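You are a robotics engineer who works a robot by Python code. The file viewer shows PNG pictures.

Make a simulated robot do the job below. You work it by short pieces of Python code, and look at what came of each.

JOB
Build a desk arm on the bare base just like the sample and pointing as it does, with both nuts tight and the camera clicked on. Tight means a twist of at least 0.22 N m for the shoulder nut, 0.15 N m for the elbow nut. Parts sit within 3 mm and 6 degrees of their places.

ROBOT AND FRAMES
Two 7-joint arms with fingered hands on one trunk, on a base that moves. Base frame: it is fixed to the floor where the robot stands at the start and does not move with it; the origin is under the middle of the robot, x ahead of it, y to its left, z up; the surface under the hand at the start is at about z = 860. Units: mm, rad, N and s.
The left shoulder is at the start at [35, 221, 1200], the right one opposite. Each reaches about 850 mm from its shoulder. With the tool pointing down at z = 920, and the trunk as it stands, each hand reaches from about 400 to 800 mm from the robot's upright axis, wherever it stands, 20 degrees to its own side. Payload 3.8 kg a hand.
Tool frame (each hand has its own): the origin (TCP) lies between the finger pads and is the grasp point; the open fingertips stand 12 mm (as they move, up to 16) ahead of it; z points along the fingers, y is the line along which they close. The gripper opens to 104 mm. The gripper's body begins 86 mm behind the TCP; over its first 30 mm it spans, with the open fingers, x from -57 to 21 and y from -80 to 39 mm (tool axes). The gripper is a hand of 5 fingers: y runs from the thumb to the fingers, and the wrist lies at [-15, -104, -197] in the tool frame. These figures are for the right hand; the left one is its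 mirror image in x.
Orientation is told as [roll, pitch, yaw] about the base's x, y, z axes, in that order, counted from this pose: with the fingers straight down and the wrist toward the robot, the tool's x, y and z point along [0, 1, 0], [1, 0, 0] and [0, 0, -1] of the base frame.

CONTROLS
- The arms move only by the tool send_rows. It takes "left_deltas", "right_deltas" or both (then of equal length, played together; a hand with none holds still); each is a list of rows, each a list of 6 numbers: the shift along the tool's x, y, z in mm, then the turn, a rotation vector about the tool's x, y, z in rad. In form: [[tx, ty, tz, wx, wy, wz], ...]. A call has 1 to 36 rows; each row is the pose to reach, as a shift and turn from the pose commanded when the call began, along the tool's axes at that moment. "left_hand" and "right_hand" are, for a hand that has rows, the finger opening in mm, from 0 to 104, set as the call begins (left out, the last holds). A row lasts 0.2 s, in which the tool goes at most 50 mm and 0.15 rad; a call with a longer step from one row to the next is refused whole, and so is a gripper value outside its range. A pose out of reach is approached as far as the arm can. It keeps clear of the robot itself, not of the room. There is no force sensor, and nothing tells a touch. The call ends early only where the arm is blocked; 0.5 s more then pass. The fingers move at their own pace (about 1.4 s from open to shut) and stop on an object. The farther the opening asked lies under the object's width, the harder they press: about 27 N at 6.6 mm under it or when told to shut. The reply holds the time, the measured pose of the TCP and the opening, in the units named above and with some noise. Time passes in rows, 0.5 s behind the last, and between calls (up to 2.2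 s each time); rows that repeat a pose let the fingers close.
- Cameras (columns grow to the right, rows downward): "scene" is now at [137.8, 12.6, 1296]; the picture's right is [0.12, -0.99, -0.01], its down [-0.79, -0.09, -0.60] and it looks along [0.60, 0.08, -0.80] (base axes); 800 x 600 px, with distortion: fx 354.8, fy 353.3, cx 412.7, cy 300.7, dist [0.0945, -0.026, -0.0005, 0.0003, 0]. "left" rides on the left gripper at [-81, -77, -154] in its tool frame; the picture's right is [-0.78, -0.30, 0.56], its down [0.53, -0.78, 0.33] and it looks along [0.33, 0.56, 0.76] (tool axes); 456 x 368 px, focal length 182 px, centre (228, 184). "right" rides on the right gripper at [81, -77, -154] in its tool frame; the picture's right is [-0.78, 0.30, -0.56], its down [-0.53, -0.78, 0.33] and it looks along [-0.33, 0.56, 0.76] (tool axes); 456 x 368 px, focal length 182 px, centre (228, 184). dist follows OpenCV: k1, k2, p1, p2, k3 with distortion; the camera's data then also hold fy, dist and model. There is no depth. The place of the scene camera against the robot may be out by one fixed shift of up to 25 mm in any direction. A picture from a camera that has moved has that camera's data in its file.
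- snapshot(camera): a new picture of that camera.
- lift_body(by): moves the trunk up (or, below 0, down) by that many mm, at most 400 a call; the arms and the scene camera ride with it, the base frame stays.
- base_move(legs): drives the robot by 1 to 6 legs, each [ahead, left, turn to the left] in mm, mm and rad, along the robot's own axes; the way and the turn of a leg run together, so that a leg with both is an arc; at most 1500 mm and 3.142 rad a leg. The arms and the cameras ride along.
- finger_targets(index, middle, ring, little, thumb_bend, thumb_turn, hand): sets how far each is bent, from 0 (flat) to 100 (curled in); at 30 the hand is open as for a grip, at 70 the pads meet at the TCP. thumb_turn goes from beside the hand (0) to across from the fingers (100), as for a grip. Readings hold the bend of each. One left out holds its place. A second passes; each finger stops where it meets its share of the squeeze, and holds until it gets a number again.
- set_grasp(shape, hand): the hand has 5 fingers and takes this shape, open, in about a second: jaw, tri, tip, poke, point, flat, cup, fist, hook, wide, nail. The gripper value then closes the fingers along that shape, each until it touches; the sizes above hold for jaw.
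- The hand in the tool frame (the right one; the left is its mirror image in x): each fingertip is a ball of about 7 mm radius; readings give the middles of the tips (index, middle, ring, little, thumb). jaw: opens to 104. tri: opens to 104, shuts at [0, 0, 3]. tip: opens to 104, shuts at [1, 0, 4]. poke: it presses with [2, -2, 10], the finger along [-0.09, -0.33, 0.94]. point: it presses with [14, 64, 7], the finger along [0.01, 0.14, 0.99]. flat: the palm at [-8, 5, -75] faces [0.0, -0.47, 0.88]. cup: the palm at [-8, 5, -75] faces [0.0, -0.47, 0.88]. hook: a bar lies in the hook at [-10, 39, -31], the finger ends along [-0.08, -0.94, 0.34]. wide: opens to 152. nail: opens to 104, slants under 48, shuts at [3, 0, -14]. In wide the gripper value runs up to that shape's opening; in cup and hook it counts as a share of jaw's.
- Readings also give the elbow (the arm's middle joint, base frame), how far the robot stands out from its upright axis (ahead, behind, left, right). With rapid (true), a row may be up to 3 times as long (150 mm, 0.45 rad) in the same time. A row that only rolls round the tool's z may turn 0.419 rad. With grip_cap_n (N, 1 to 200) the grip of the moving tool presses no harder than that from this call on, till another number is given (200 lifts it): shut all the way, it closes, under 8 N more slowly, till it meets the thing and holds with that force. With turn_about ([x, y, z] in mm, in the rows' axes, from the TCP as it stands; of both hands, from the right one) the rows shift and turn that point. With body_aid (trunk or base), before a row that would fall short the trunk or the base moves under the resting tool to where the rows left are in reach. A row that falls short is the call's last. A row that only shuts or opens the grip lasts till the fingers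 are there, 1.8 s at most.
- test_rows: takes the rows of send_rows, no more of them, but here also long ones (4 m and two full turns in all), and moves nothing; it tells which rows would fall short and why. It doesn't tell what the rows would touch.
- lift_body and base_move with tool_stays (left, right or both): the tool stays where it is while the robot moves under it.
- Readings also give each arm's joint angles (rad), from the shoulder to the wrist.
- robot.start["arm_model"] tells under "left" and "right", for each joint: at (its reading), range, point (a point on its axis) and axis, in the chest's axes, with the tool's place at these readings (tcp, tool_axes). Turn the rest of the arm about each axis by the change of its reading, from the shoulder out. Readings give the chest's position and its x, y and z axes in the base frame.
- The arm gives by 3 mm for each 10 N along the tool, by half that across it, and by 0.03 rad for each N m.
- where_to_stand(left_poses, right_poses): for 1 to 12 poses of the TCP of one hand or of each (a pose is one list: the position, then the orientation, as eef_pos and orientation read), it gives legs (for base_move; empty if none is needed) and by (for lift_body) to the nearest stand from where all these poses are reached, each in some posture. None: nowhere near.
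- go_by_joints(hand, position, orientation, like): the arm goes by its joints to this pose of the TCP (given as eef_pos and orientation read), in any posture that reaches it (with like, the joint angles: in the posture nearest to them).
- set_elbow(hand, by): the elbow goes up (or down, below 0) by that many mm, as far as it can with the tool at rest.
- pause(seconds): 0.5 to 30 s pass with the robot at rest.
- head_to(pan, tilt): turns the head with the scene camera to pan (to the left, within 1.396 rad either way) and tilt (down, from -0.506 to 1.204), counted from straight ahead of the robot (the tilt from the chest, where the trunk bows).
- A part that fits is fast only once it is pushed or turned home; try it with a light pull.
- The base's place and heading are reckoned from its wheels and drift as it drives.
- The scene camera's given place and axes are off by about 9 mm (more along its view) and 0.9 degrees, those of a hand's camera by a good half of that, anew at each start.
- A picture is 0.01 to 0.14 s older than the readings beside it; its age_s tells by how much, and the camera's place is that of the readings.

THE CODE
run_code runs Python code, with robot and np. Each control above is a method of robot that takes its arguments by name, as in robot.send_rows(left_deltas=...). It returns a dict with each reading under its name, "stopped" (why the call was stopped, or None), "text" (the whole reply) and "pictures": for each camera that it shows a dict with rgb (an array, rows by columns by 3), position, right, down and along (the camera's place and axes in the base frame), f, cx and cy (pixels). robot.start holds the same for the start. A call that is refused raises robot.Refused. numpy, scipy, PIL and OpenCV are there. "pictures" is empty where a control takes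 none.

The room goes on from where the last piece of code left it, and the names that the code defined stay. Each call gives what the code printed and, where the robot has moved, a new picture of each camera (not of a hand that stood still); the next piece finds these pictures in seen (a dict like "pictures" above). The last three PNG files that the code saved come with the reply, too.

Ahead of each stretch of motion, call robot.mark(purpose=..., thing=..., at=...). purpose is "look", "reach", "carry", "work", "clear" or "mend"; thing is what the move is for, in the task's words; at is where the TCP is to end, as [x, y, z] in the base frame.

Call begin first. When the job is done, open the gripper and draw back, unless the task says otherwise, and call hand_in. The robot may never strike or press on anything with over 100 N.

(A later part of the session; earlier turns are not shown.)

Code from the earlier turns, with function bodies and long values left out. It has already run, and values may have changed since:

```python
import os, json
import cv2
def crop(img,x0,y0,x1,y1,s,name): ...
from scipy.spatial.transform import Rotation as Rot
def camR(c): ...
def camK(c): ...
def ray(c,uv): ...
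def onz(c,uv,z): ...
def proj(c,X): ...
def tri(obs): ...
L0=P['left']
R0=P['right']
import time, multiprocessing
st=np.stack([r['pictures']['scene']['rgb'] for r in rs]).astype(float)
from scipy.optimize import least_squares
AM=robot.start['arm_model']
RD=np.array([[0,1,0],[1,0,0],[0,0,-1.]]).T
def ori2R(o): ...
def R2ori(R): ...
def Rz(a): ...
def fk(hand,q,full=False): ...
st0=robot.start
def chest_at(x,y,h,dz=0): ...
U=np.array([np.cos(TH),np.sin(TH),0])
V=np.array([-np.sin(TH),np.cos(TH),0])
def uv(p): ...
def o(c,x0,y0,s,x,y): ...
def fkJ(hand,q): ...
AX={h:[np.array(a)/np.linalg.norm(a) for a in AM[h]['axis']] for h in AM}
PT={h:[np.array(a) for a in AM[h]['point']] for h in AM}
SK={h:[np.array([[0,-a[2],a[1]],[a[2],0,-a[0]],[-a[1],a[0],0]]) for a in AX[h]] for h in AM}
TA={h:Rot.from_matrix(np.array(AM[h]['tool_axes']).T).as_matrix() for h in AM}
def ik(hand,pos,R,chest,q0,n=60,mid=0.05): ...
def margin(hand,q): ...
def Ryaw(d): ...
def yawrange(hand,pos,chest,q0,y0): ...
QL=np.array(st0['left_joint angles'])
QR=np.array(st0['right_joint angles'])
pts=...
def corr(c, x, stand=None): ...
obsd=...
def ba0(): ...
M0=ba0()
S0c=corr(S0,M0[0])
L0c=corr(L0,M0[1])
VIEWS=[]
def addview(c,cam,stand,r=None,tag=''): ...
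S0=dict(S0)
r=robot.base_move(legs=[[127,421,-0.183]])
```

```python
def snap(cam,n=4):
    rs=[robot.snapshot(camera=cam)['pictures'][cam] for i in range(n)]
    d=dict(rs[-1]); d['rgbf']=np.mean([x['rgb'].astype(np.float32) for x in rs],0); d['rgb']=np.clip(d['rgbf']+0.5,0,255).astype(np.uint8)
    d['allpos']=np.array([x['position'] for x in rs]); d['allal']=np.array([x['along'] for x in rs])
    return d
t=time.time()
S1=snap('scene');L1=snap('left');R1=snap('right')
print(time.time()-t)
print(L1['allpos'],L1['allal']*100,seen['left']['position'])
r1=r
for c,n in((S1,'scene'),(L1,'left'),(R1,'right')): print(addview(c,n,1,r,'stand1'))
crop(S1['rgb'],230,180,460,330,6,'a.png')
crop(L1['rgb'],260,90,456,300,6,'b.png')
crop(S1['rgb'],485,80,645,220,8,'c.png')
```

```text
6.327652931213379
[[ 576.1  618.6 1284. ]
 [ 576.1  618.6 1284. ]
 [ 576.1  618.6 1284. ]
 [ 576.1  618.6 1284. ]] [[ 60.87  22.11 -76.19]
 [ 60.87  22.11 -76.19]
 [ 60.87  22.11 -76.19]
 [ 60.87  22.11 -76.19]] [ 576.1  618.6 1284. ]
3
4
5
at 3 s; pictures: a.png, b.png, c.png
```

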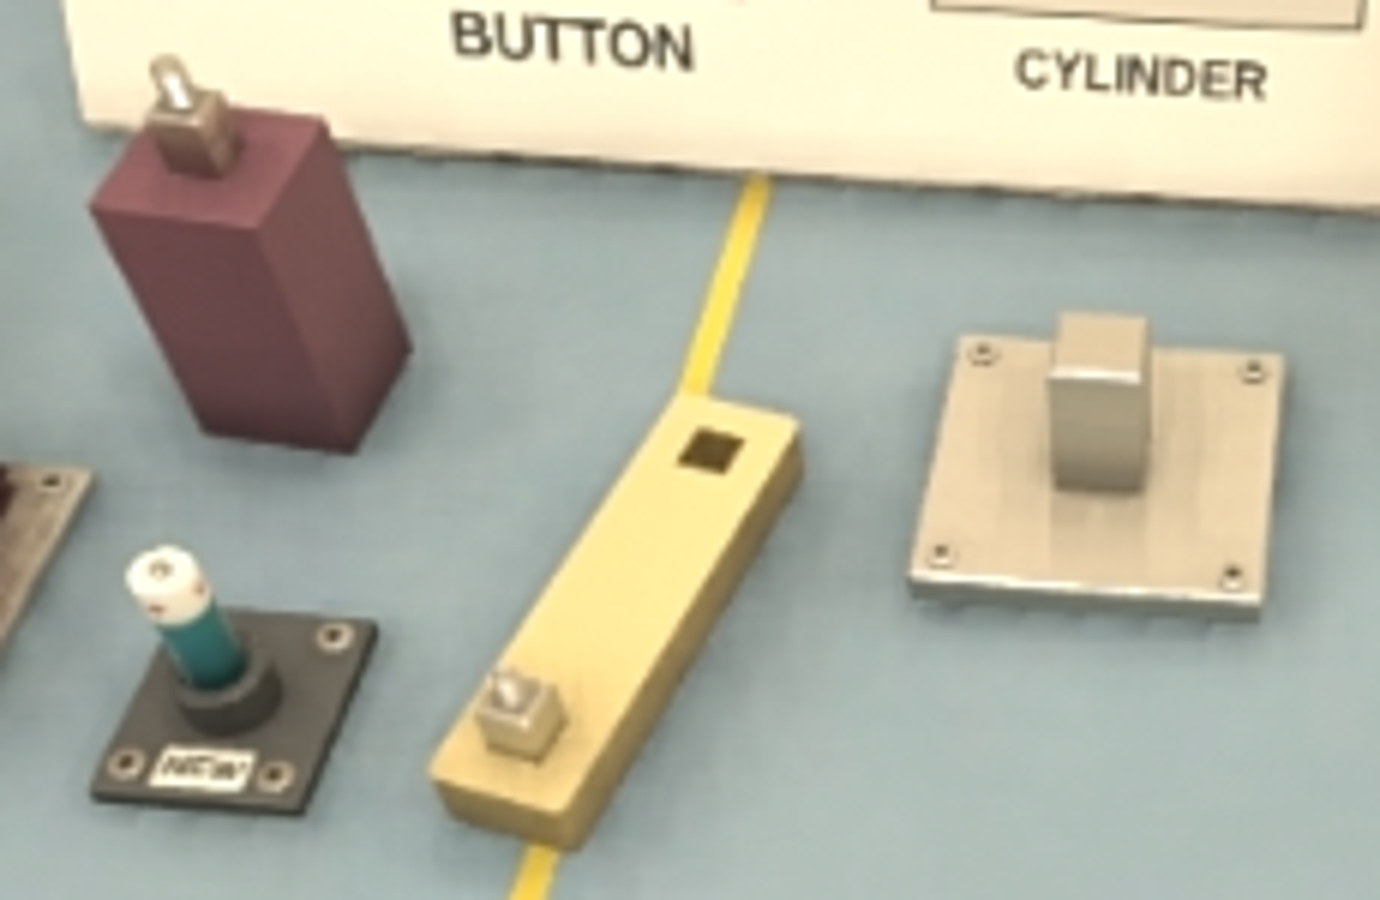

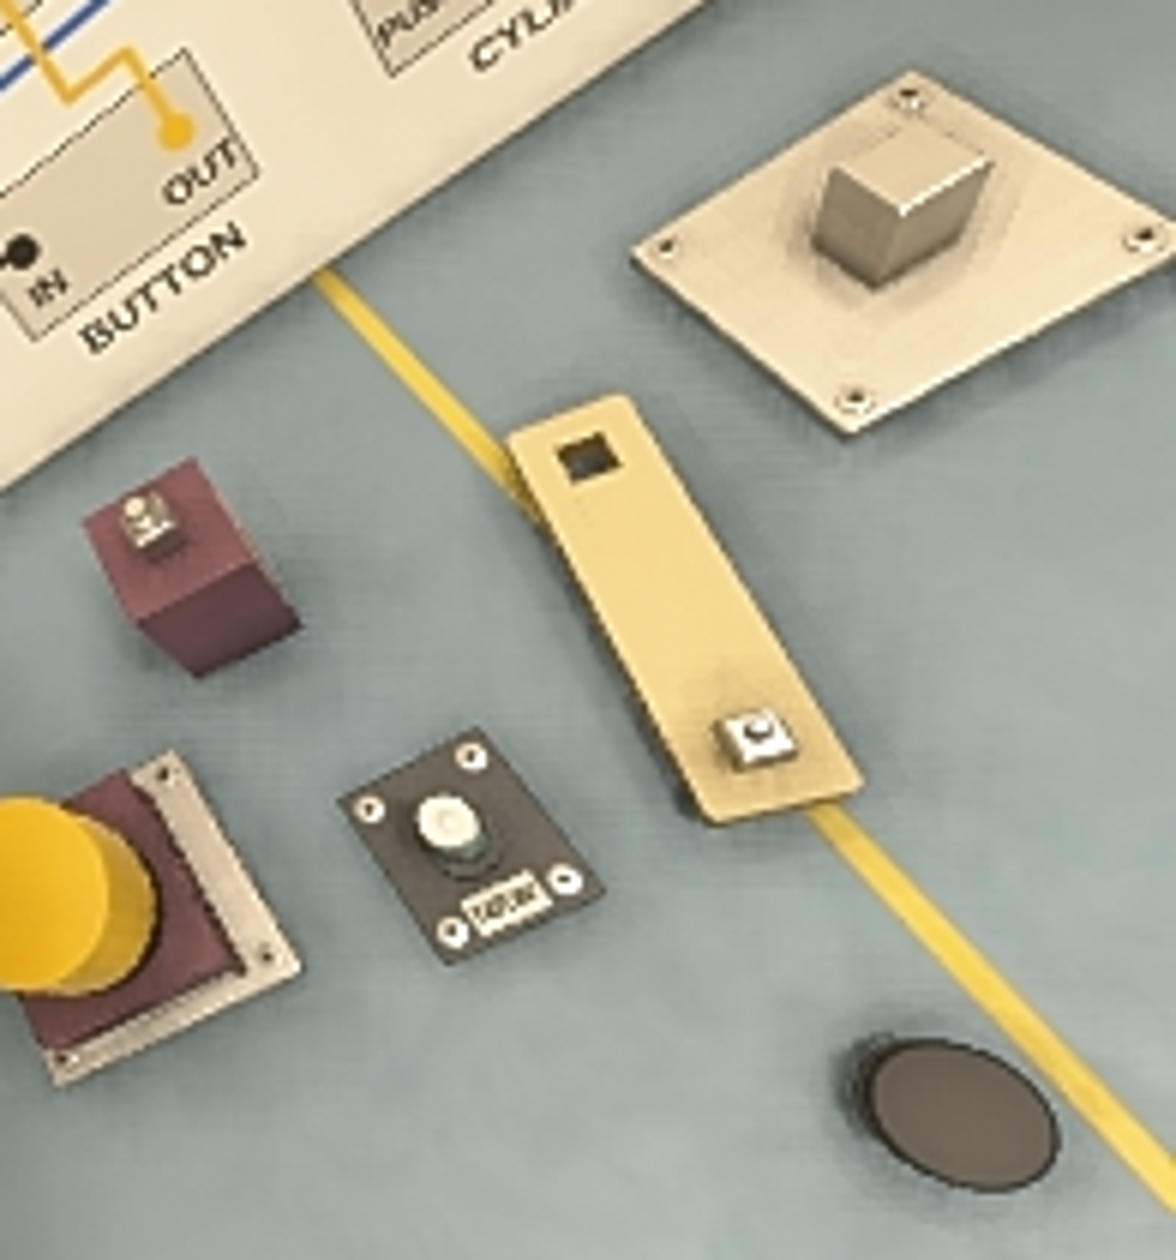

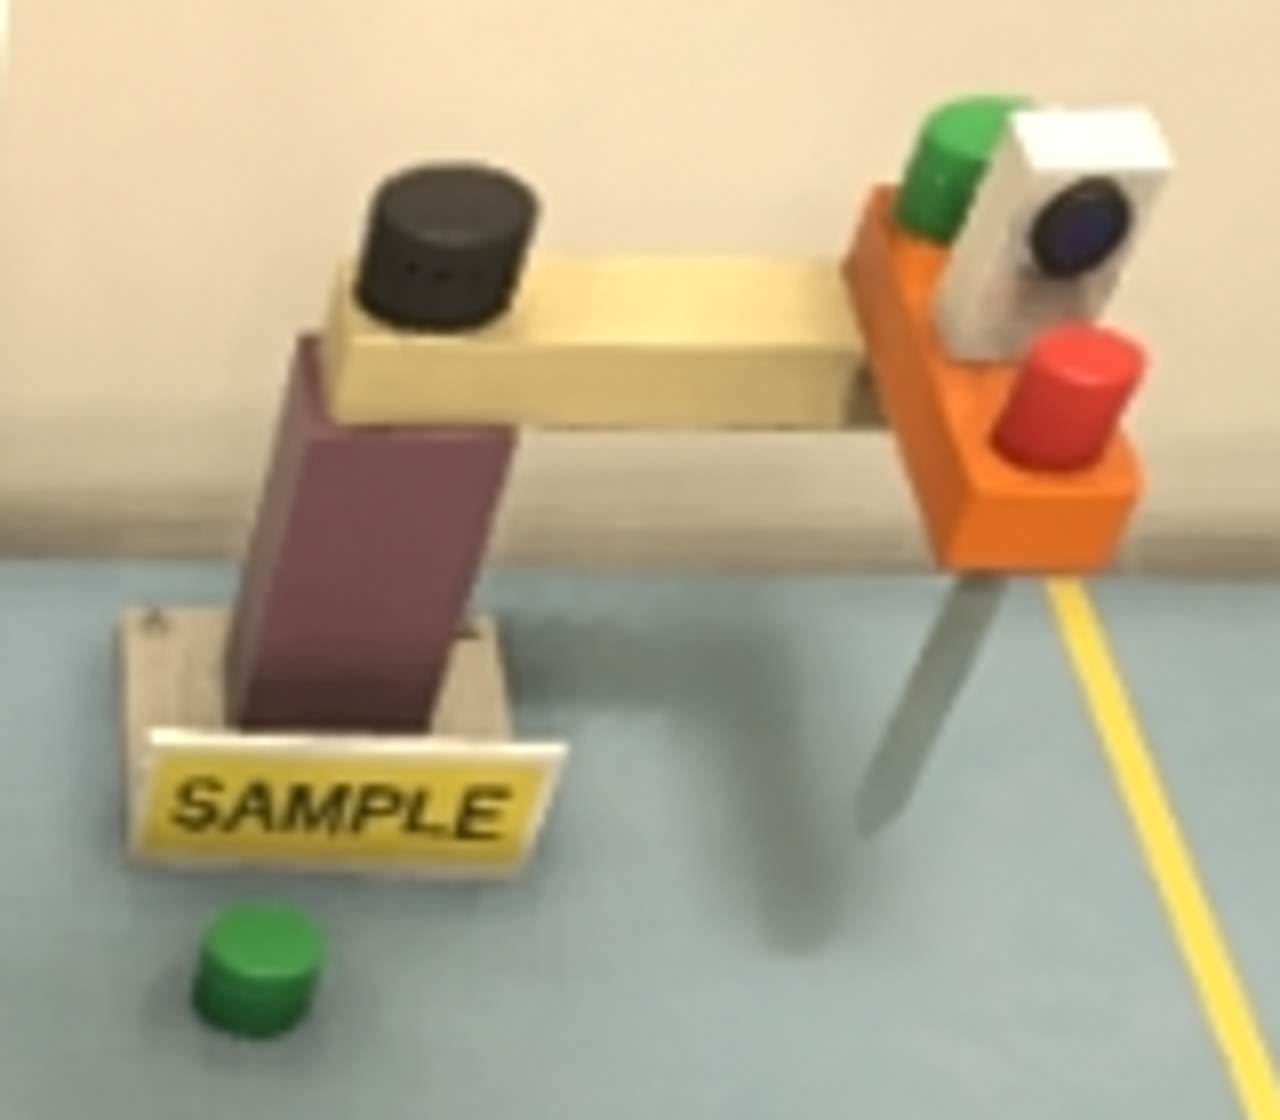

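```python
src=r'''
import numpy as np, cv2
from scipy.spatial.transform import Rotation as Rot
from scipy.ndimage import map_coordinates, gaussian_filter
from PIL import Image, ImageDraw
def rv(v): return cv2.Rodrigues(np.array(v,float))[0]
def Rz(a):
    c,s=np.cos(a),np.sin(a); return np.array([[c,-s,0],[s,c,0],[0,0,1.]])
def mul(A,B): return (A[0]@B[0],A[0]@B[1]+A[1])
def inv(A): return (A[0].T,-A[0].T@A[1])
class World:
    def __init__(s):
        s.p={}; s.prior={}; s.views=[]; s.obj={}; s.pts=[]; s.meas={}; s.extra=[]
    def par(s,n,v,sig=None,mean=None):
        s.p[n]=float(v); s.prior[n]=(float(v if mean is None else mean),sig)
    def par6(s,n,v,sig):
        for k,a,b in zip('xyzabc',v,sig): s.par(n+'.'+k,a,b)
    def v6(s,n): return np.array([s.p[n+'.'+k] for k in 'xyzabc'])
    def T6(s,n):
        v=s.v6(n); return (rv(v[3:]),v[:3])
    def n6(s,n): return [n+'.'+k for k in 'xyzabc']
    def addview(s,c,cam,stand,tag='',sig=(0.4,0.002),group=None):
        i=len(s.views); img=c.get('rgbf',c['rgb']).astype(np.float32)
        R=Rot.from_matrix(np.stack([c['right'],c['down'],c['along']],1)).as_matrix()
        v=dict(c=c,cam=cam,stand=stand,tag=tag,T=(R,np.array(c['position'],float)),img=img,objs={},mask=None,on=True,g=group or 'v%d'%i)
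        v['K']=(c['f'],c.get('fy',c['f']),c['cx'],c['cy']); v['d']=np.array(c.get('dist',np.zeros(5)),float)
        if v['g']+'.x' not in s.p: s.par6(v['g'],[0]*6,[sig[0]]*3+[sig[1]]*3)
        s.views.append(v); return i
    def standT(s,k):
        return s.T6('st%s'%k) if 'st%s.x'%k in s.p else (np.eye(3),np.zeros(3))
    def camnomT(s,i):
        v=s.views[i]; return mul(mul(s.standT(v['stand']),v['T']),s.T6(v['g']))
    def camT(s,i): return mul(s.camnomT(i),s.T6('m'+s.views[i]['cam']))
    def toolT(s,i): return mul(s.camnomT(i),inv(s.mount[s.views[i]['cam']]))
    def vdeps(s,i):
        v=s.views[i]; d=s.n6(v['g'])+s.n6('m'+v['cam'])+['f'+v['cam']]
        if 'st%s.x'%v['stand'] in s.p: d+=s.n6('st%s'%v['stand'])
        return d
    def proj(s,i,X,T=None):
        v=s.views[i]; R,t=T or s.camT(i); Y=(np.atleast_2d(X)-t)@R
        x=Y[:,0]/Y[:,2]; y=Y[:,1]/Y[:,2]; k1,k2,p1,p2,k3=v['d']
        r2=x*x+y*y; f=1+k1*r2+k2*r2*r2
        g=1+s.p['f'+v['cam']]
        xd=x*f+2*p1*x*y+p2*(r2+2*x*x); yd=y*f+p1*(r2+2*y*y)+2*p2*x*y
        return np.c_[v['K'][0]*g*xd+v['K'][2]+s.pc,v['K'][1]*g*yd+v['K'][3]+s.pc]
    pc=-0.5
    def ray(s,i,uv):
        v=s.views[i]; R,t=s.camT(i); g=1+s.p['f'+v['cam']]
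        K=np.array([[v['K'][0]*g,0,v['K'][2]+s.pc],[0,v['K'][1]*g,v['K'][3]+s.pc],[0,0,1]])
        n=cv2.undistortPointsIter(np.array(uv,float).reshape(-1,1,2),K,v['d'],None,None,(3,50,1e-9)).reshape(-1,2)
        d=np.c_[n,np.ones(len(n))]@R.T; return t,d/np.linalg.norm(d,axis=1,keepdims=True)
    def onz(s,i,uv,z):
        t,d=s.ray(i,uv); return np.squeeze(t+d*((z-t[2])/d[:,2])[:,None])
    def tri(s,obs):
        A=np.zeros((3,3));b=np.zeros(3)
        for i,u in obs:
            t,d=s.ray(i,u); M=np.eye(3)-np.outer(d[0],d[0]); A+=M;b+=M@t
        X=np.linalg.solve(A,b); return X,[s.proj(i,X)[0]-u for i,u in obs]
    # objects: shape(p)-> list of prims ; pose: params name.x..c (a,b tilt, c yaw) relative to parent
    def addobj(s,name,shape,dims,pose,sig,parent=None,hand=None):
        s.par6(name,pose,sig); s.obj[name]=dict(shape=shape,dims=list(dims),parent=parent,hand=hand)
    def relT(s,name):
        v=s.v6(name); return (rv([v[3],v[4],0])@Rz(v[5]),v[:3])
    def objT(s,name,i=None):
        o=s.obj[name]; T=s.relT(name)
        if o['hand']:
            j=s.handview(i,o['hand']); return mul(mul(s.toolT(j),(s.RDT,np.zeros(3))),T)
        if o['parent']: return mul(s.objT(o['parent'],i),T)
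        return T
    def handview(s,i,hand): return i if s.views[i]['cam']==hand else s.views[i]['link'][hand]
    def odeps(s,name,i,top=True):
        o=s.obj[name]; d=s.n6(name)+(o['dims'] if top else [])
        if o['hand']: d+=s.n6(s.views[s.handview(i,o['hand'])]['g'])
        if o['parent']: d+=s.odeps(o['parent'],i,False)
        return d
    def samples(s,name,i,spec,Tc=None):
        T=s.objT(name,i); prims=s.obj[name]['shape'](s.p); C=T[0].T@((Tc or s.camT(i))[1]-T[1])
        P=np.zeros((len(spec[0]),3)); D=np.zeros_like(P)
        for k in np.unique(spec[0]):
            m=spec[0]==k; P[m],D[m]=primpts(prims[k],spec[1][m],spec[2][m],C)
        return P@T[0].T+T[1],D@T[0].T
    def visible(s,name,i,step=1.5,occl=True):
        v=s.views[i]; Tc=s.camT(i); T=s.objT(name,i); prims=s.obj[name]['shape'](s.p); C=T[0].T@(Tc[1]-T[1])
        K=[];E=[];S=[]
        for k,pr in enumerate(prims):
            for e in primedges(pr,C):
                tt=np.linspace(0,1,9); P,_=primpts(pr,np.full(9,e),tt,C); Pw=P@T[0].T+T[1]
                if ((Pw-Tc[1])@Tc[0][:,2]).min()<20: continue
                L=np.linalg.norm(np.diff(s.proj(i,Pw,Tc),axis=0),axis=1).sum()
                closed=pr['t'] in('cyl','circ') and e<2
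                if L>3000: continue
                mg=0 if closed else min(0.4,2.0/max(L,1e-3)); n=int(L*(1-2*mg)/step)+1
                if L<3: continue
                tt=mg+(np.arange(n)+0.5)/n*(1-2*mg); K+=[k]*n;E+=[e]*n;S+=list(tt)
        spec=[np.array(K,int),np.array(E,int),np.array(S)]
        if not K: return spec
        X,D=s.samples(name,i,spec); ok=np.ones(len(X),bool)
        for on in v['objs']:
            To=s.objT(on,i); Xl=(X-To[1])@To[0]; Cl=To[0].T@(Tc[1]-To[1])
            for pr in s.obj[on]['shape'](s.p): ok&=~primhit(pr,Xl,Cl)
        u=s.proj(i,X,Tc); h,w=v['img'].shape[:2]
        ok&=(u[:,0]>4)&(u[:,0]<w-5)&(u[:,1]>4)&(u[:,1]<h-5)
        if v['mask'] is not None:
            uu=np.clip(np.round(u).astype(int),0,[w-1,h-1]); ok&=~v['mask'][uu[:,1],uu[:,0]]
        return [a[ok] for a in spec]
    def measure(s,i,name,rng=2.0,thr=7):
        v=s.views[i]; spec=s.visible(name,i)
        if len(spec[0])==0: s.meas.pop((i,name),None); return
        X,D=s.samples(name,i,spec); u=s.proj(i,X); t=s.proj(i,X+0.2*D)-u; t/=np.linalg.norm(t,axis=1,keepdims=True)+1e-12; n=np.c_[-t[:,1],t[:,0]]
        if 'sm' not in v: v['sm']=[gaussian_filter(v['img'][...,c],0.5) for c in range(3)]
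        h=0.25; o=np.arange(-rng-1.5,rng+1.51,h); pr=0
        for a in(-0.7,0,0.7):
            q=u[:,None]+o[None,:,None]*n[:,None]+a*t[:,None]
            pr=pr+np.stack([map_coordinates(c,[q[...,1],q[...,0]],order=1,mode='nearest') for c in v['sm']],-1)/3
        g=np.zeros(pr.shape); g[:,2:-2]=(pr[:,4:]-pr[:,:-4]); gm=np.linalg.norm(g,axis=-1)
        pk=(gm>=np.roll(gm,1,1))&(gm>=np.roll(gm,-1,1))&(np.abs(o)<=rng)[None]
        sc=np.where(pk,gm*np.exp(-0.5*(o/(rng*0.7))**2)[None],0); j=sc.argmax(1); ar=np.arange(len(j)); mag=gm[ar,j]; ok=(sc.max(1)>0)&(mag>thr)
        dirn=g[ar,j]/(mag[:,None]+1e-9); gp=np.einsum('ijk,ik->ij',g,dirn)
        w=np.clip(gp-0.4*mag[:,None],0,None)*(np.abs(o[None]-o[j][:,None])<=1.25); off=(w*o).sum(1)/(w.sum(1)+1e-9)
        # drop samples that lie close to another model edge
        allu=[u];ids=[spec[0]*100+spec[1]];allt=[t]
        d=np.linalg.norm(u[:,None]-u[None],axis=-1); same=ids[0][:,None]==ids[0][None]
        ok&=~((d<s.near)&~same).any(1)
        wt=np.clip(mag/30,0.3,1)
        wt=wt*np.array([s.obj[name]['shape'](s.p)[k].get('w',1) for k in range(spec[0].max()+1)])[spec[0]]
        s.meas[(i,name)]=dict(spec=[a[ok] for a in spec],u=(u+off[:,None]*n)[ok],n=n[ok],w=wt[ok])
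        if ok.sum()==0: s.meas.pop((i,name))
    near=1.8
    def blocks(s,views=None):
        B=[]
        for (i,name),m in s.meas.items():
            if not s.views[i]['on'] or (views is not None and i not in views) or not s.views[i]['objs'].get(name): continue
            def f(i=i,name=name,m=m):
                Tc=s.camT(i); X,_=s.samples(name,i,m['spec'],Tc); return ((s.proj(i,X,Tc)-m['u'])*m['n']).sum(1)
            B.append((f,s.vdeps(i)+s.odeps(name,i),m['w']*s.views[i]['objs'][name]/0.6,0.35,(i,name)))
        for (i,pn,u,sig) in s.pts:
            if not s.views[i]['on'] or (views is not None and i not in views): continue
            def f(i=i,pn=pn,u=u): return s.proj(i,[s.p[pn+'.'+k] for k in 'xyz'])[0]-u
            B.append((f,s.vdeps(i)+[pn+'.'+k for k in 'xyz'],np.ones(2)/sig,sig*2,(i,pn)))
        for f,deps,sig,nm in s.extra: B.append((f,deps,np.ones(len(f()))/sig,1e9,nm))
        return B
    def solve(s,views=None,free=None,it=3,verbose=False):
        B=s.blocks(views); names=sorted({n for b in B for n in b[1] if s.prior[n][1] and (free is None or free(n))}); ix={n:k for k,n in enumerate(names)}
        B=[b for b in B if any(n in ix for n in b[1])]
        for _ in range(it):
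            H=np.zeros((len(names),)*2); g=np.zeros(len(names))
            for f,deps,w,c,nm in B:
                deps=[n for n in dict.fromkeys(deps) if n in ix]; r=f(); J=np.zeros((len(r),len(deps)))
                for k,n in enumerate(deps):
                    e=1e-5 if (n[-2:] in('.a','.b','.c') or n[0]=='f') else 1e-3
                    s.p[n]+=e; J[:,k]=(f()-r)/e; s.p[n]-=e
                ww=w*w/(1+(r/c)**2); ii=[ix[n] for n in deps]
                H[np.ix_(ii,ii)]+=J.T@(J*ww[:,None]); g[ii]+=J.T@(ww*r)
            for n,k in ix.items():
                m,sg=s.prior[n]; H[k,k]+=1/sg**2; g[k]+=(s.p[n]-m)/sg**2
            dx=-np.linalg.solve(H,g)
            for n,k in ix.items(): s.p[n]+=dx[k]
        Ci=np.linalg.inv(H); s.sd={n:np.sqrt(Ci[k,k]) for n,k in ix.items()}
        if verbose:
            print(' '.join('%s:%s %d/%.2f'%(b[4][0],b[4][1],len(b[2]),np.median(np.abs(b[0]()))) for b in B if len(b[2])>2))
    def fit(s,views,rngs=(3,2,1.5),free=None,solveviews=None,objs=None,it=2,verbose=True):
        for k,rg in enumerate(rngs):
            for i in views:
                for name,w in s.views[i]['objs'].items():
                    if w and (objs is None or name in objs): s.measure(i,name,rg)
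            s.solve(solveviews,free,it=it,verbose=verbose and k==len(rngs)-1)
    def draw(s,i,box,sc,fn,meas=True):
        x0,y0,x1,y1=box; v=s.views[i]
        im=Image.fromarray(np.clip(v['img'][y0:y1,x0:x1],0,255).astype(np.uint8)).resize((int((x1-x0)*sc),int((y1-y0)*sc)),Image.BICUBIC); d=ImageDraw.Draw(im)
        for name in v['objs']:
            spec=s.visible(name,i,step=1.0)
            if len(spec[0]):
                for u in (s.proj(i,s.samples(name,i,spec)[0])+0.5-[x0,y0])*sc: d.ellipse([u[0]-1,u[1]-1,u[0]+1,u[1]+1],fill=(255,0,255))
            if meas and (i,name) in s.meas:
                for u in (s.meas[(i,name)]['u']+0.5-[x0,y0])*sc: d.ellipse([u[0]-1,u[1]-1,u[0]+1,u[1]+1],fill=(0,255,0))
        if fn: im.save(fn)
        return im
    def show(s,*pre):
        for q in pre:
            print(q,' '.join('%s=%.2f(%.2f)'%(n[len(q):],s.p[n]*k,s.sd.get(n,0)*k) for n in s.p if n.startswith(q) for k in [57.2958 if n[-2:] in('.a','.b','.c') else (100 if n[0]=='f' else 1)]))
def box(x,y,lx,ly,z0,z1,**k): return dict(t='box',c=np.array([x,y,(z0+z1)/2]),h=np.array([lx,ly,z1-z0])/2,**k)
def rect(x,y,lx,ly,z,**k): return dict(t='rect',c=np.array([x,y,z]),h=np.array([lx,ly,0])/2,**k)
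def cyl(x,y,r,z0,z1,**k): return dict(t='cyl',c=np.array([x,y,0.]),r=r,z=(z0,z1),**k)
def circ(x,y,r,z,**k): return dict(t='circ',c=np.array([x,y,0.]),r=r,z=(z,z),**k)
BE=[(a,sb,sc) for a in range(3) for sb in(-1,1) for sc in(-1,1)]
def primedges(pr,C):
    if pr.get('w',1)==0: return []
    if pr['t']=='box':
        out=[]; q=C-pr['c']
        for e,(a,sb,sc) in enumerate(BE):
            b,c=(a+1)%3,(a+2)%3
            if sb*q[b]>pr['h'][b] or sc*q[c]>pr['h'][c]:
                if pr.get('nobottom') and ((b==2 and sb<0) or (c==2 and sc<0)): continue
                out.append(e)
        return out
    if pr['t']=='rect': return [1,3,6,7]
    if pr['t']=='circ': return [1]
    return ([] if pr.get('nobottom') else [0])+([] if pr.get('notop') else [1])+([2,3] if np.hypot(*(C-pr['c'])[:2])>pr['r']*1.05 else [])
BEa=np.array(BE)
def primpts(pr,E,S,C):
    n=len(E); P=np.zeros((n,3)); D=np.zeros((n,3)); ar=np.arange(n)
    if pr['t'] in('box','rect'):
        a,sb,sc=BEa[E].T; P[ar,a]=2*S-1; P[ar,(a+1)%3]=sb; P[ar,(a+2)%3]=sc; D[ar,a]=1
        return pr['c']+P*pr['h'],D
    q=(C-pr['c'])[:2]; a0=np.arctan2(q[1],q[0]); da=np.arccos(min(1,pr['r']/np.hypot(*q)))
    ang=np.where(E<2,2*np.pi*S,a0+np.where(E==2,da,-da)); z=np.where(E==0,pr['z'][0],np.where(E==1,pr['z'][1],pr['z'][0]+S*(pr['z'][1]-pr['z'][0])))
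    P=pr['c']+np.c_[pr['r']*np.cos(ang),pr['r']*np.sin(ang),z]
    D=np.where((E<2)[:,None],np.c_[-np.sin(ang),np.cos(ang),0*ang],[[0,0,1.]]); return P,D
def primhit(pr,X,C,eps=0.15):
    d=C-X
    if pr['t']=='box':
        h=np.maximum(pr['h']-eps,1e-3); dd=np.where(np.abs(d)<1e-9,1e-9,d); t1=(pr['c']-h-X)/dd; t2=(pr['c']+h-X)/dd
        lo=np.minimum(t1,t2).max(1); hi=np.maximum(t1,t2).min(1); return (hi>np.maximum(lo,0))&(lo<1)
    if pr['t']=='cyl':
        q=(X-pr['c'])[:,:2]; a=(d[:,:2]**2).sum(1); b=(q*d[:,:2]).sum(1); c=(q*q).sum(1)-(pr['r']-eps)**2; di=b*b-a*c; sq=np.sqrt(np.maximum(di,0))
        t1=(pr['z'][0]+eps-X[:,2])/d[:,2]; t2=(pr['z'][1]-eps-X[:,2])/d[:,2]
        lo=np.maximum((-b-sq)/a,np.minimum(t1,t2)); hi=np.minimum((-b+sq)/a,np.maximum(t1,t2)); return (di>0)&(hi>np.maximum(lo,0))&(lo<1)
    return np.zeros(len(X),bool)
'''
open('wf.py','w').write(src)
import importlib,sys
sys.path.insert(0,os.getcwd())
import wf; importlib.reload(wf)
from wf import *
for v in VIEWS:
    if v['cam']!='scene':
        h=v['cam']; Rt=ori2R(v['r'][h+'_orientation']); pt=np.array(v['r'][h+'_eef_pos'])
        print(h,Rt.T@(v['position']-pt),(Rt.T@camR(v)).T.round(4).tolist())
    else:
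        x,y,hd=v['r']['robot x, y, heading']; print(Rz(-hd)@(v['position']-[x,y,0]),(Rz(-hd)@camR(v)).T.round(4).tolist())
crop(R1['rgb'],0,140,280,330,5,'a.png')
crop(S1['rgb'],500,210,660,320,8,'b.png')
crop(S1['rgb'],130,200,400,450,4,'c.png')
```

```text
[ 138.59   13.74 1296.  ] [[0.1207, -0.9926, -0.0105], [-0.7935, -0.0902, -0.6018], [0.5964, 0.081, -0.7986]]
left [ -80.95  -77.06 -152.3 ] [[-0.7757, -0.2969, 0.557], [0.5363, -0.7753, 0.3335], [0.3329, 0.5575, 0.7606]]
right [  81.73  -77.33 -153.36] [[-0.7758, 0.2936, -0.5585], [-0.5342, -0.7767, 0.3337], [-0.3357, 0.5573, 0.7595]]
[ 135.33    9.49 1296.2 ] [[0.1162, -0.9932, -0.012], [-0.7933, -0.0856, -0.6028], [0.5976, 0.0796, -0.7978]]
left [ -80.94  -78.1  -153.24] [[-0.7771, -0.2984, 0.5543], [0.5354, -0.7762, 0.3328], [0.3309, 0.5553, 0.7629]]
right [  81.51  -77.05 -155.26] [[-0.7752, 0.2965, -0.5578], [-0.5365, -0.7753, 0.3333], [-0.3336, 0.5575, 0.7601]]
at 3 s; pictures: a.png, b.png, c.png
```

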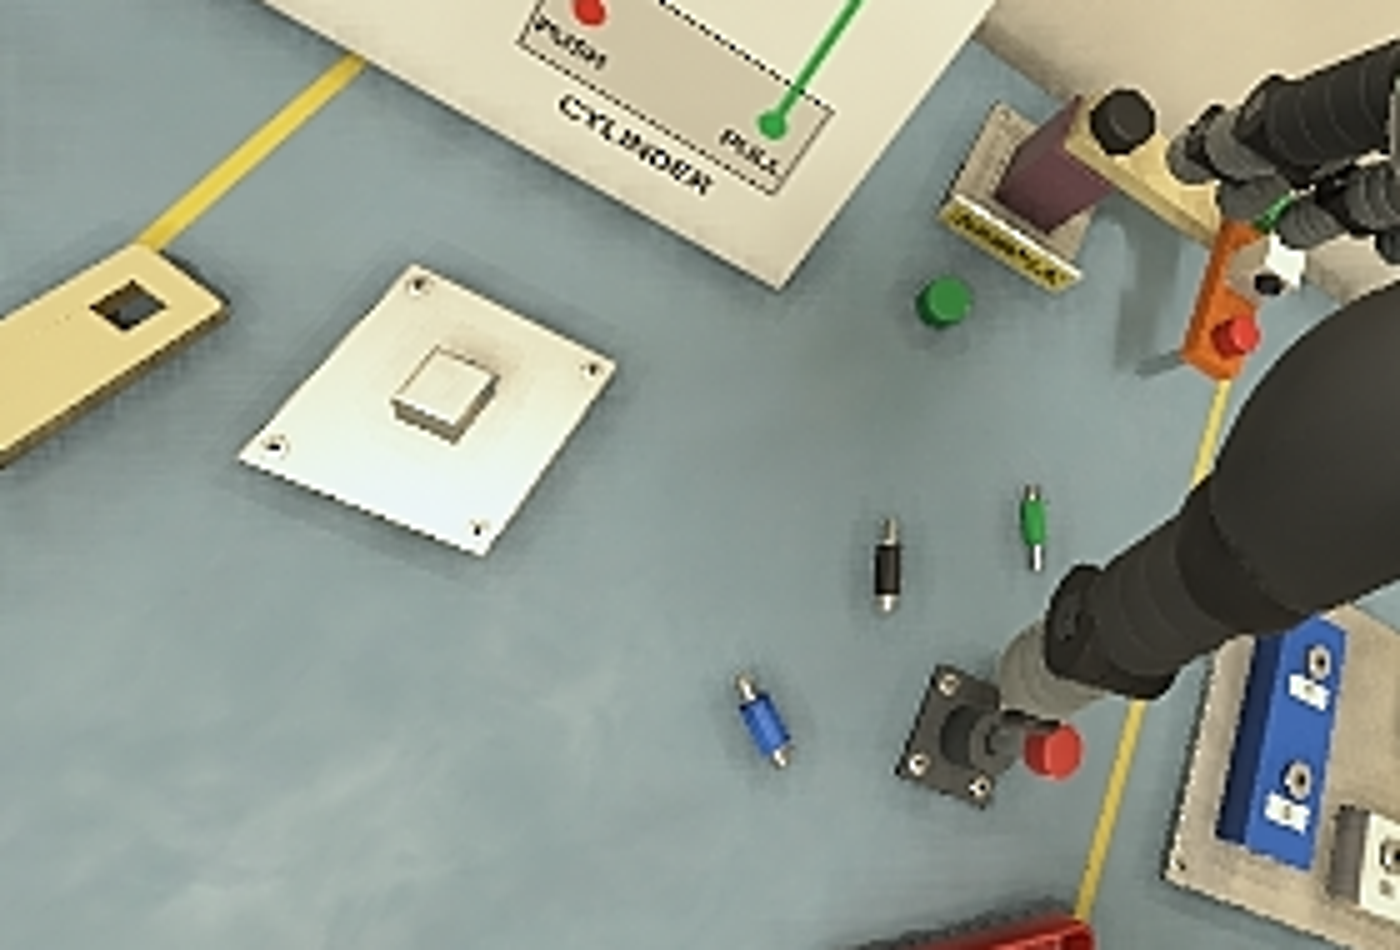

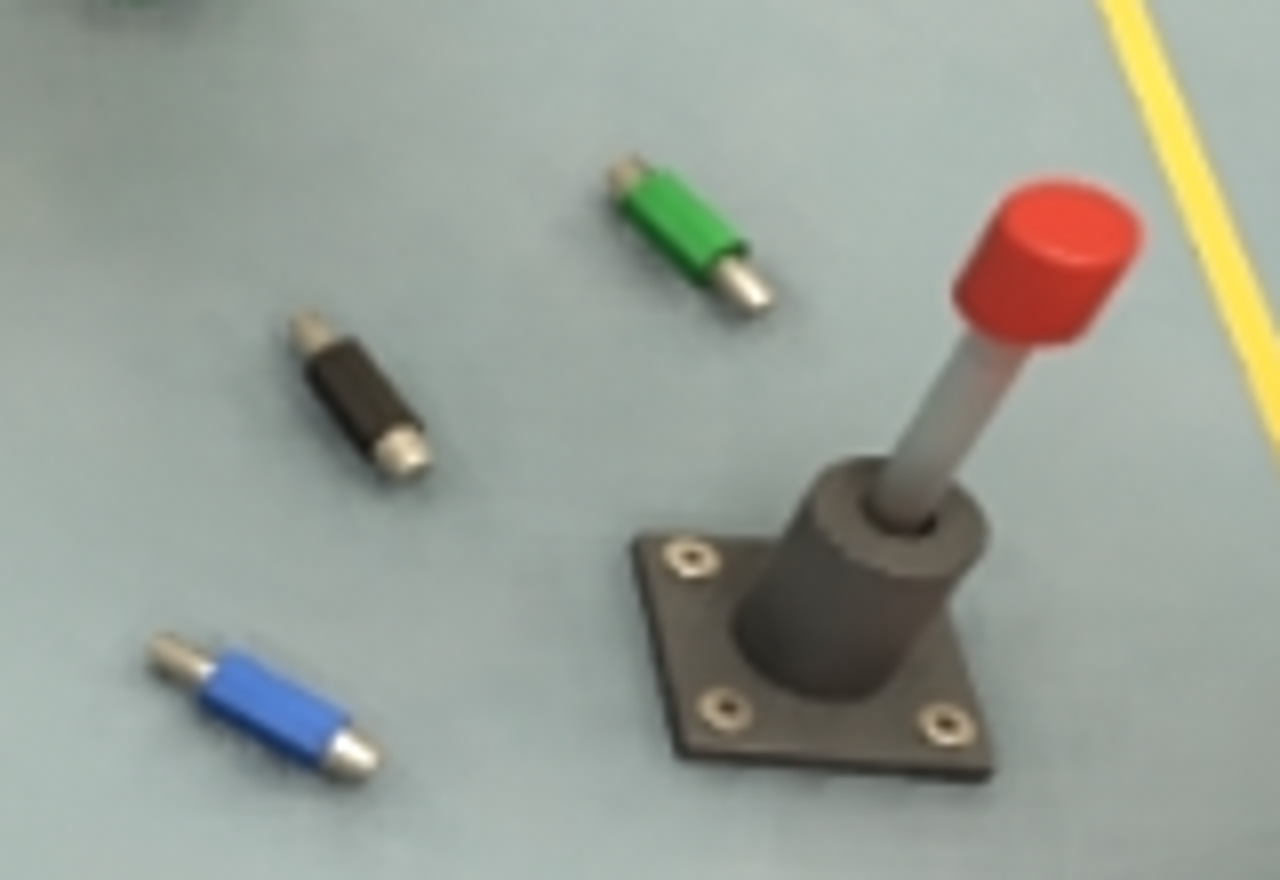

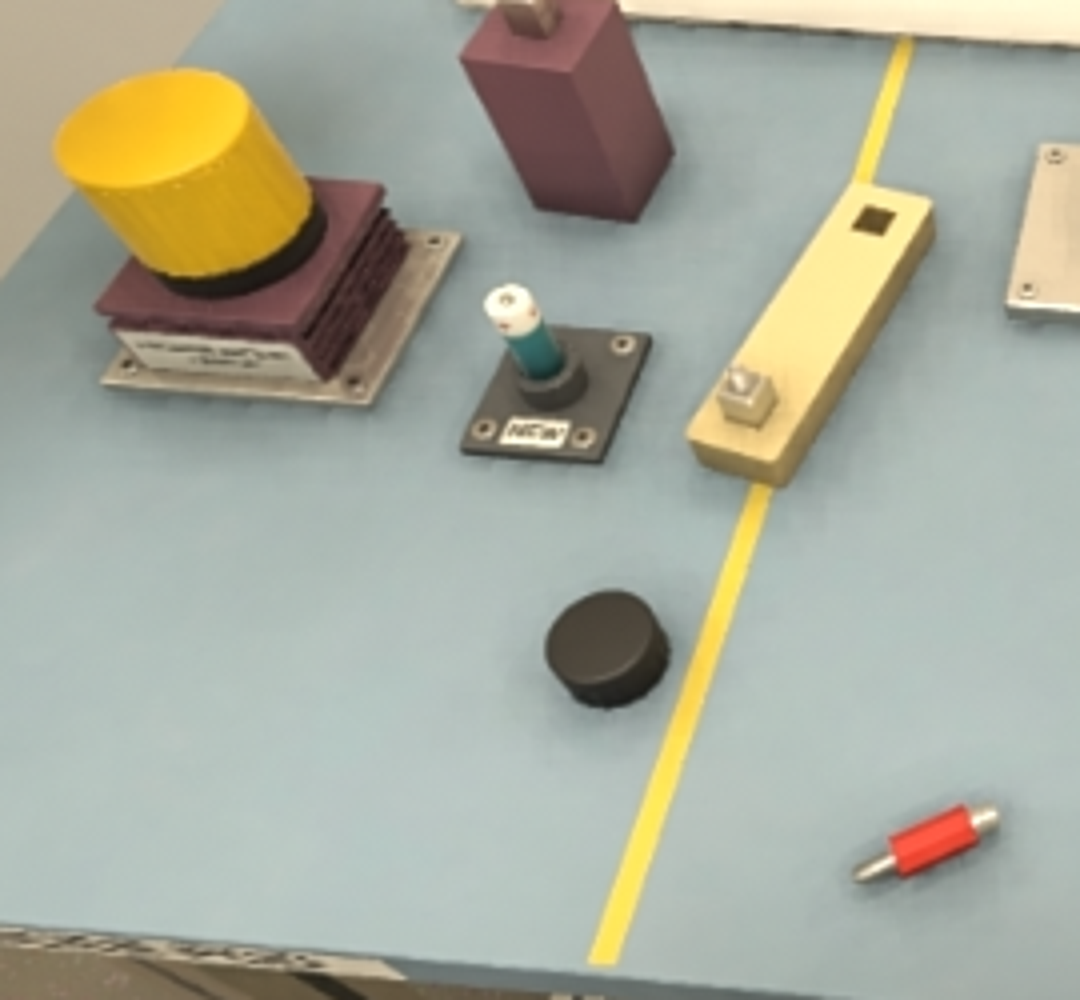

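```python
W=World(); W.RDT=RD.T.copy()
Rl=Rot.from_matrix(np.array([[-0.7763,-0.2958,0.5567],[0.5347,-0.7766,0.3331],[0.3338,0.5563,0.7610]]).T).as_matrix()
Mx=np.diag([-1,1,1.]); Rr=Mx@Rl@Mx
W.mount={'left':(Rl,np.array([-81.2,-77.2,-153.6])),'right':(Rr,np.array([81.2,-77.2,-153.6]))}
print(Rr.T.round(4).tolist())
for c in('scene','left','right'):
    W.par6('m'+c,[0]*6,([15]*3+[0.012]*3) if c=='scene' else ([3.5]*3+[0.007]*3)); W.par('f'+c,0,0.002)
W.par6('st0',[0]*6,[15,15,0.3,0.0003,0.0003,0.02])
for v in VIEWS:
    i=W.addview(v,v['cam'],v['stand'],v['tag'],sig=(3,0.001) if (v['cam']=='scene' and v['stand']==0) else (0.3,0.001))
def q(i,x0,y0,s,x,y): return (i,np.array([x0+x/s-0.5,y0+y/s-0.5]))
a=lambda x,y:q(3,230,180,6,x,y); b=lambda x,y:q(4,260,90,6,x,y); c_=lambda x,y:q(5,0,140,5,x,y)
s0=lambda x,y:q(0,30,90,4,x,y); l0=lambda x,y:q(1,180,0,5,x,y); r0=lambda x,y:q(2,60,40,6,x,y); s0b=lambda x,y:q(0,310,140,7,x,y); s0c=lambda x,y:q(0,340,40,7,x,y)
a2=lambda x,y:q(3,500,210,8,x,y); a3=lambda x,y:q(3,130,200,4,x,y); a4=lambda x,y:q(3,485,80,8,x,y)
PTS=dict(
 bNL=[a(940,552),b(857,399),c_(274,446),s0(812,393),l0(265,903)],
 bNR=[a(1233,573),b(1146,237),c_(478,529),s0(957,420),l0(379,843)],
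 bFR=[a(1253,370),b(908,96),c_(593,370),s0(1037,329),l0(350,739)],
 bFL=[a(982,352),b(666,247),c_(419,286),l0(243,797)],
 pFL=[a2(691,556),c_(949,681),l0(800,608)],
 pNL=[a2(727,708),c_(918,763),s0b(485,608),l0(838,664),r0(116,838)],
 pNR=[a2(946,722),c_(980,787),s0b(622,637),l0(931,620),r0(203,904)],
 nNL=[a(125,763),b(453,931)],nNR=[a(274,775),b(567,880)],nFR=[a(333,636),b(471,756)],
 uFR=[a3(434,240),b(165,773)],uNR=[a3(354,381),b(267,956)],uNL=[a3(128,365),b(64,1060)],
 green=[s0b(447,57),l0(495,474),r0(368,395),a4(263,941),c_(947,297)],
 probe=[s0b(543,210),l0(848,453),r0(205,716),a2(1070,228),c_(1058,752)],
 blk=[s0c(380,195),l0(404,198),r0(606,172),a4(455,203),c_(1127,116)],
 red=[s0c(643,320),l0(644,95),r0(675,405),a4(1089,352),c_(1240,333)],
 sign=[l0(395,606),r0(138,305),c_(780,290)],
 thole=[a(711,451),b(589,458),c_(128,305),s0(711,323)],
)
def addpt(n,obs,sig=0.3):
    X,_=W.tri(obs)
    for k,v in zip('xyz',X): W.par('P'+n+'.'+k,v,200)
    for i,u in obs: W.pts.append((i,'P'+n,u,sig))
for n,obs in PTS.items(): addpt(n,obs)
W.solve(it=12)
W.show('mscene','mleft','mright','st0','v0','f')
for n,obs in PTS.items():
    X=np.array([W.p['P'+n+'.'+k] for k in 'xyz']); print(n,X,[np.round(np.linalg.norm(W.proj(i,X)[0]-u),2).item() for i,u in obs])
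T3=dict(
 colT_NL=[a(91,208),b(137,620)],colT_NR=[a(261,226),b(245,556)],colT_FR=[a(322,117),b(193,457)],colB_NL=[a(202,432),b(198,679)],colB_NR=[a(356,454),b(302,624)],colstud=[a(166,63),b(133,506)],
 pegNL=[a(1050,373),b(901,213),c_(391,400)],pegNR=[a(1141,378),b(992,162),c_(458,428)],pegFL=[a(1062,312),b(833,170),c_(440,345)],pegbNL=[a(1056,488),b(874,291)],
 tanNL=[a(429,773),b(709,826)],tanNR=[a(565,813),b(866,783)],tanFR=[a(800,418),b(624,391),c_(222,300)],tanFL=[a(682,391),b(505,433),c_(140,241)],tanstud=[a(502,675),b(762,728)],
 bnut=[a3(601,636),b(962,1114)])
for n,obs in T3.items(): print(n,*W.tri(obs))
```

```text
[[-0.7763, 0.2958, -0.5567], [-0.5347, -0.7766, 0.3331], [-0.3338, 0.5563, 0.761]]
mscene .x=2.86(3.61) .y=11.67(4.84) .z=5.20(3.79) .a=-0.07(0.28) .b=-0.65(0.23) .c=-0.02(0.25)
mleft .x=-2.36(2.80) .y=-2.46(3.05) .z=1.87(2.65) .a=0.03(0.28) .b=0.41(0.20) .c=0.18(0.25)
mright .x=-0.28(3.17) .y=3.08(2.64) .z=-1.49(2.64) .a=0.35(0.24) .b=0.16(0.27) .c=-0.36(0.22)
st0 .x=-3.15(3.58) .y=6.21(5.59) .z=-0.02(0.30) .a=0.00(0.02) .b=0.00(0.02) .c=-0.49(0.13)
v0 .x=-0.58(1.10) .y=-1.28(1.15) .z=2.12(1.45) .a=0.01(0.05) .b=-0.01(0.05) .c=-0.01(0.05)
f scene=0.01(0.20) left=0.05(0.19) right=-0.02(0.19)
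bNL [672.86 431.24 866.72] [0.44, 0.26, 0.37, 0.43, 0.74]
bNR [659.44 355.81 867.43] [0.09, 0.09, 0.21, 0.2, 0.12]
bFR [734.87 342.24 866.53] [0.05, 0.13, 0.3, 0.31, 0.31]
bFL [748.55 417.69 866.78] [0.04, 0.11, 0.13, 0.08]
pFL [635.62 130.63 862.79] [0.13, 0.1, 0.22]
pNL [598.53 137.96 864.48] [0.01, 0.09, 0.04, 0.2, 0.21]
pNR [592.07 102.24 864.41] [0.24, 0.14, 0.27, 0.16, 0.44]
nNL [622.17 629.28 865.34] [0.1, 0.14]
nNR [615.51 593.36 865.35] [0.0, 0.0]
nFR [659.41 586.07 864.57] [0.06, 0.08]
uFR [718.52 667.2  866.35] [0.01, 0.02]
uNR [648.51 680.76 865.1 ] [0.04, 0.07]
uNL [661.29 762.46 866.57] [0.06, 0.1]
green [828.51 188.89 872.45] [0.16, 0.23, 0.33, 0.1, 0.3]
probe [615.24 118.25 963.99] [0.39, 0.12, 0.52, 0.35, 0.26]
blk [921.79 152.54 983.98] [0.28, 0.29, 0.32, 0.09, 0.25]
red [817.31  68.94 998.38] [0.03, 0.08, 0.12, 0.09, 0.61]
sign [804.29 276.11 860.83] [0.46, 0.21, 0.27]
thole [707.5  491.35 875.04] [0.22, 0.18, 0.65, 0.09]
colT_NL [740.28 633.31 937.49] [array([-0.1 ,  0.07]), array([ 0.01, -0.09])]
colT_NR [734.65 593.5  933.8 ] [array([-0.45,  0.38]), array([ 0.06, -0.44])]
colT_FR [771.97 582.26 937.87] [array([-0.18,  0.18]), array([ 0.02, -0.19])]
colB_NL [740.78 634.61 859.69] [array([-0.02,  0.02]), array([ 0.  , -0.02])]
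colB_NR [732.18 592.55 856.81] [array([ 0.08, -0.07]), array([-0.01,  0.08])]
colstud [758.39 608.64 964.87] [array([-0.25,  0.22]), array([ 0.03, -0.25])]
pegNL [694.42 400.14 908.38] [array([-0.28,  0.1 ]), array([ 0.46, -0.01]), array([ 0.25, -0.27])]
pegNR [690.58 376.96 907.47] [array([0.01, 0.54]), array([ 0.4 , -0.52]), array([-0.27, -0.33])]
pegFL [718.27 395.49 906.49] [array([-0.06,  0.29]), array([-0.14, -0.38]), array([-0.16,  0.1 ])]
pegbNL [694.75 399.91 865.82] [array([-0.12,  0.14]), array([ 0.03, -0.16])]
tanNL [606.   554.43 873.59] [array([-0.76,  0.56]), array([ 0.11, -0.73])]
tanNR [592.41 520.31 873.89] [array([ 0.04, -0.03]), array([-0.01,  0.04])]
tanFR [717.7  468.27 875.77] [array([-0.54, -0.19]), array([-0.56, -0.21]), array([0.42, 0.81])]
tanFL [731.68 500.34 874.97] [array([-0.31, -0.26]), array([-0.05,  0.15]), array([0.46, 0.24])]
tanstud [614.81 531.11 899.06] [array([-0.01,  0.01]), array([ 0.  , -0.01])]
bnut [526.82 569.19 876.43] [array([ 0.09, -0.06]), array([-0.01,  0.09])]
at 3 s; pictures: none, as the robot has not moved
```

```python
D=dict(bL=90,bH=6,pW=24,pH=40,cW=42,cH=76,tW=13,tH=14,sR=3,sH=29,aW=36,aH=16,aL=100,aE=18,hW=14,t2W=12.5,t2H=12,s2H=24,bnR=17,bnH=16,gnR=13,gnH=15,
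       oW=32,oH=14,oL=88,oE=17,oE2=16,ohW=14,orR=5.5,opX=46,opW=8,opH=8,kW=28,kD=22,kH=44,prR=10.5,prH=22,pnR=4.5,pnL=80,stL=52,stH=3,stR=14,stT=42)
for k,v in D.items(): W.par('d_'+k,v,4)
def dm(*n): return ['d_'+k for k in n]
class PP:
    def __init__(s,p): s.p=p
    def __getattr__(s,k): return s.p['d_'+k]
def sh_base(p):
    d=PP(p); return [box(0,0,d.bL,d.bL,0,d.bH),box(0,0,d.pW,d.pW,d.bH,d.bH+d.pH)]
def sh_col(p):
    d=PP(p); return [box(0,0,d.cW,d.cW,0,d.cH),box(0,0,d.tW,d.tW,d.cH,d.cH+d.tH,w=0.6),cyl(0,0,d.sR,d.cH+d.tH,d.cH+d.sH,w=0.4,nobottom=1)]
def sh_tan(p):
    d=PP(p); return [box(d.aL/2,0,d.aL+2*d.aE,d.aW,0,d.aH),rect(0,0,d.hW,d.hW,d.aH),box(d.aL,0,d.t2W,d.t2W,d.aH,d.aH+d.t2H,w=0.6),cyl(d.aL,0,d.sR,d.aH+d.t2H,d.aH+d.s2H,w=0.4,nobottom=1)]
def sh_org(p):
    d=PP(p); return [box((d.oL+d.oE2-d.oE)/2,0,d.oL+d.oE+d.oE2,d.oW,0,d.oH),rect(0,0,d.ohW,d.ohW,d.oH),circ(d.oL,0,d.orR,d.oH),box(d.opX,0,d.opW,d.opW,d.oH,d.oH+d.opH,w=0.6)]
def sh_bn(p):
    d=PP(p); return [cyl(0,0,d.bnR,0,d.bnH)]
def sh_gn(p):
    d=PP(p); return [cyl(0,0,d.gnR,0,d.gnH)]
def sh_cam(p):
    d=PP(p); return [box(0,0,d.kD,d.kW,0,d.kH)]
def sh_probe(p):  # origin: underside of cap
    d=PP(p); return [cyl(0,0,d.prR,0,d.prH),cyl(0,0,d.pnR,-d.pnL+6,0,notop=1,nobottom=1,w=0.6)]
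def sh_stand(p):
    d=PP(p); return [box(0,0,d.stL,d.stL,0,d.stH,nobottom=1),cyl(0,0,d.stR,d.stH,d.stT)]
DIM=dict(base=dm('bL','bH','pW','pH'),col=dm('cW','cH','tW','tH','sR','sH'),tan=dm('aL','aE','aW','aH','hW','t2W','t2H','s2H','sR'),org=dm('oL','oE','oE2','oW','oH','ohW','orR','opX','opW','opH'),bn=dm('bnR','bnH'),gn=dm('gnR','gnH'),cam=dm('kD','kW','kH'),probe=dm('prR','prH','pnR'),stand=dm('stL','stH','stR','stT'))
SH=dict(base=sh_base,col=sh_col,tan=sh_tan,org=sh_org,bn=sh_bn,gn=sh_gn,cam=sh_cam,probe=sh_probe,stand=sh_stand)
W.addobj('table',lambda p:[],[],[0,0,860,0,0,0],[None,None,3,None,None,None],None)
def ontable(name,kind,x,y,yaw,z=0,sz=None,st=None,sy=0.1):
    W.addobj(name,SH[kind],DIM[kind],[x,y,z,0,0,np.radians(yaw)],[10,10,sz,st,st,sy],'table')
ontable('base','base',703.9,386.7,-10.2)
ontable('col0','col',757,609,-11.5)
ontable('tan0','tan',707.5,491.3,156.8)
ontable('bn0','bn',526.8,569.2,0,sy=None)
ontable('gn0','gn',828.5,188.9,0,sy=None)
ontable('stand','stand',613.6,116.6,-10.2)
ontable('probe0','probe',615.2,118.2,0,z=82,sz=5,st=0.03,sy=None)
for i in range(6): W.views[i]['objs']={k:1 for k in ['base','col0','tan0','bn0','gn0','stand','probe0']}
def polymask(i,polys):
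    m=np.zeros(W.views[i]['img'].shape[:2],np.uint8)
    for p in polys: cv2.fillPoly(m,[np.array(p,np.int32)],1)
    W.views[i]['mask']=m.astype(bool)
RH=[(230,160),(285,142),(330,155),(400,205),(456,212),(456,368),(365,368),(355,305),(303,245),(240,284),(200,290),(196,268),(240,235),(262,200),(232,180)]
LH=[(456-x,y) for x,y in RH]
for i in(2,5): polymask(i,[RH])
for i in(1,4): polymask(i,[LH])
for i in (1,): 
    for k in('col0','bn0'): W.views[i]['objs'].pop(k)
t=time.time()
W.fit(range(6),rngs=(2.5,2,1.5,1.5))
print(time.time()-t)
W.show('mscene','mleft','mright','st0','table','base','col0','tan0','bn0','gn0','stand','probe0','d_')
W.draw(3,(230,180,460,390),6,'a.png');W.draw(4,(260,90,456,300),6,'b.png');W.draw(5,(0,140,280,330),5,'c.png')
```

```text
0:base 188/0.14 0:col0 149/0.09 0:tan0 193/0.11 0:bn0 64/0.14 0:gn0 32/0.17 0:stand 88/0.15 0:probe0 60/0.12 1:base 70/0.19 1:tan0 61/0.14 1:gn0 22/0.15 1:stand 83/0.24 1:probe0 46/0.09 2:base 73/0.18 2:gn0 26/0.12 2:stand 71/0.26 2:probe0 31/0.11 3:base 163/0.15 3:col0 175/0.09 3:tan0 228/0.06 3:bn0 69/0.10 3:gn0 40/0.11 3:stand 126/0.17 3:probe0 78/0.12 4:base 194/0.13 4:col0 70/0.15 4:tan0 91/0.09 4:bn0 53/0.25 4:gn0 47/0.12 5:base 103/0.19 5:tan0 125/0.08 5:gn0 20/0.17 5:stand 53/0.36 5:probe0 11/0.28
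4.499035120010376
mscene .x=2.21(2.59) .y=9.94(2.37) .z=5.48(2.95) .a=-0.12(0.08) .b=-0.61(0.16) .c=-0.11(0.20)
mleft .x=-1.82(2.41) .y=-5.09(2.20) .z=0.42(2.18) .a=-0.10(0.16) .b=0.42(0.12) .c=0.43(0.19)
mright .x=-2.56(2.42) .y=2.48(2.15) .z=-1.28(2.21) .a=0.31(0.17) .b=0.23(0.14) .c=-0.57(0.19)
st0 .x=-0.52(1.95) .y=7.43(2.44) .z=0.02(0.28) .a=0.00(0.02) .b=0.00(0.02) .c=-0.34(0.06)
table .x=0.00(0.00) .y=0.00(0.00) .z=859.63(2.56) .a=0.00(0.00) .b=0.00(0.00) .c=0.00(0.00)
base .x=701.98(2.20) .y=387.06(2.15) .z=0.00(0.00) .a=0.00(0.00) .b=0.00(0.00) .c=-10.13(0.28)
col0 .x=755.89(2.41) .y=607.50(2.41) .z=0.00(0.00) .a=0.00(0.00) .b=0.00(0.00) .c=-14.90(0.54)
tan0 .x=706.27(2.22) .y=490.95(2.15) .z=0.00(0.00) .a=0.00(0.00) .b=0.00(0.00) .c=156.96(0.26)
bn0 .x=526.68(2.27) .y=568.76(2.28) .z=0.00(0.00) .a=0.00(0.00) .b=0.00(0.00) .c=0.00(0.00)
gn0 .x=825.55(2.74) .y=190.65(2.78) .z=0.00(0.00) .a=0.00(0.00) .b=0.00(0.00) .c=0.00(0.00)
stand .x=613.11(2.53) .y=118.63(2.92) .z=0.00(0.00) .a=0.00(0.00) .b=0.00(0.00) .c=-9.76(0.57)
probe0 .x=614.98(2.51) .y=119.96(2.91) .z=90.42(0.78) .a=-0.74(0.39) .b=1.17(0.55) .c=0.00(0.00)
d_ bL=91.54(0.60) bH=9.22(0.18) pW=23.73(0.23) pH=42.50(0.37) cW=43.38(0.30) cH=79.40(0.54) tW=14.19(0.67) tH=16.48(0.60) sR=1.78(0.62) sH=28.98(1.70) aW=36.63(0.27) aH=18.00(0.19) aL=99.96(0.77) aE=18.07(0.28) hW=13.86(0.35) t2W=13.87(0.56) t2H=13.98(0.70) s2H=23.69(1.85) bnR=16.57(0.13) bnH=19.37(0.33) gnR=13.05(0.16) gnH=16.81(0.35) oW=32.00(0.00) oH=14.00(0.00) oL=88.00(0.00) oE=17.00(0.00) oE2=16.00(0.00) ohW=14.00(0.00) orR=5.50(0.00) opX=46.00(0.00) opW=8.00(0.00) opH=8.00(0.00) kW=28.00(0.00) kD=22.00(0.00) kH=44.00(0.00) prR=9.54(0.12) prH=16.88(0.39) pnR=4.87(0.19) pnL=80.00(0.00) stL=52.30(0.41) stH=6.17(0.47) stR=13.69(0.13) stT=41.96(0.54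)
at 3 s; pictures: a.png, b.png, c.png
```

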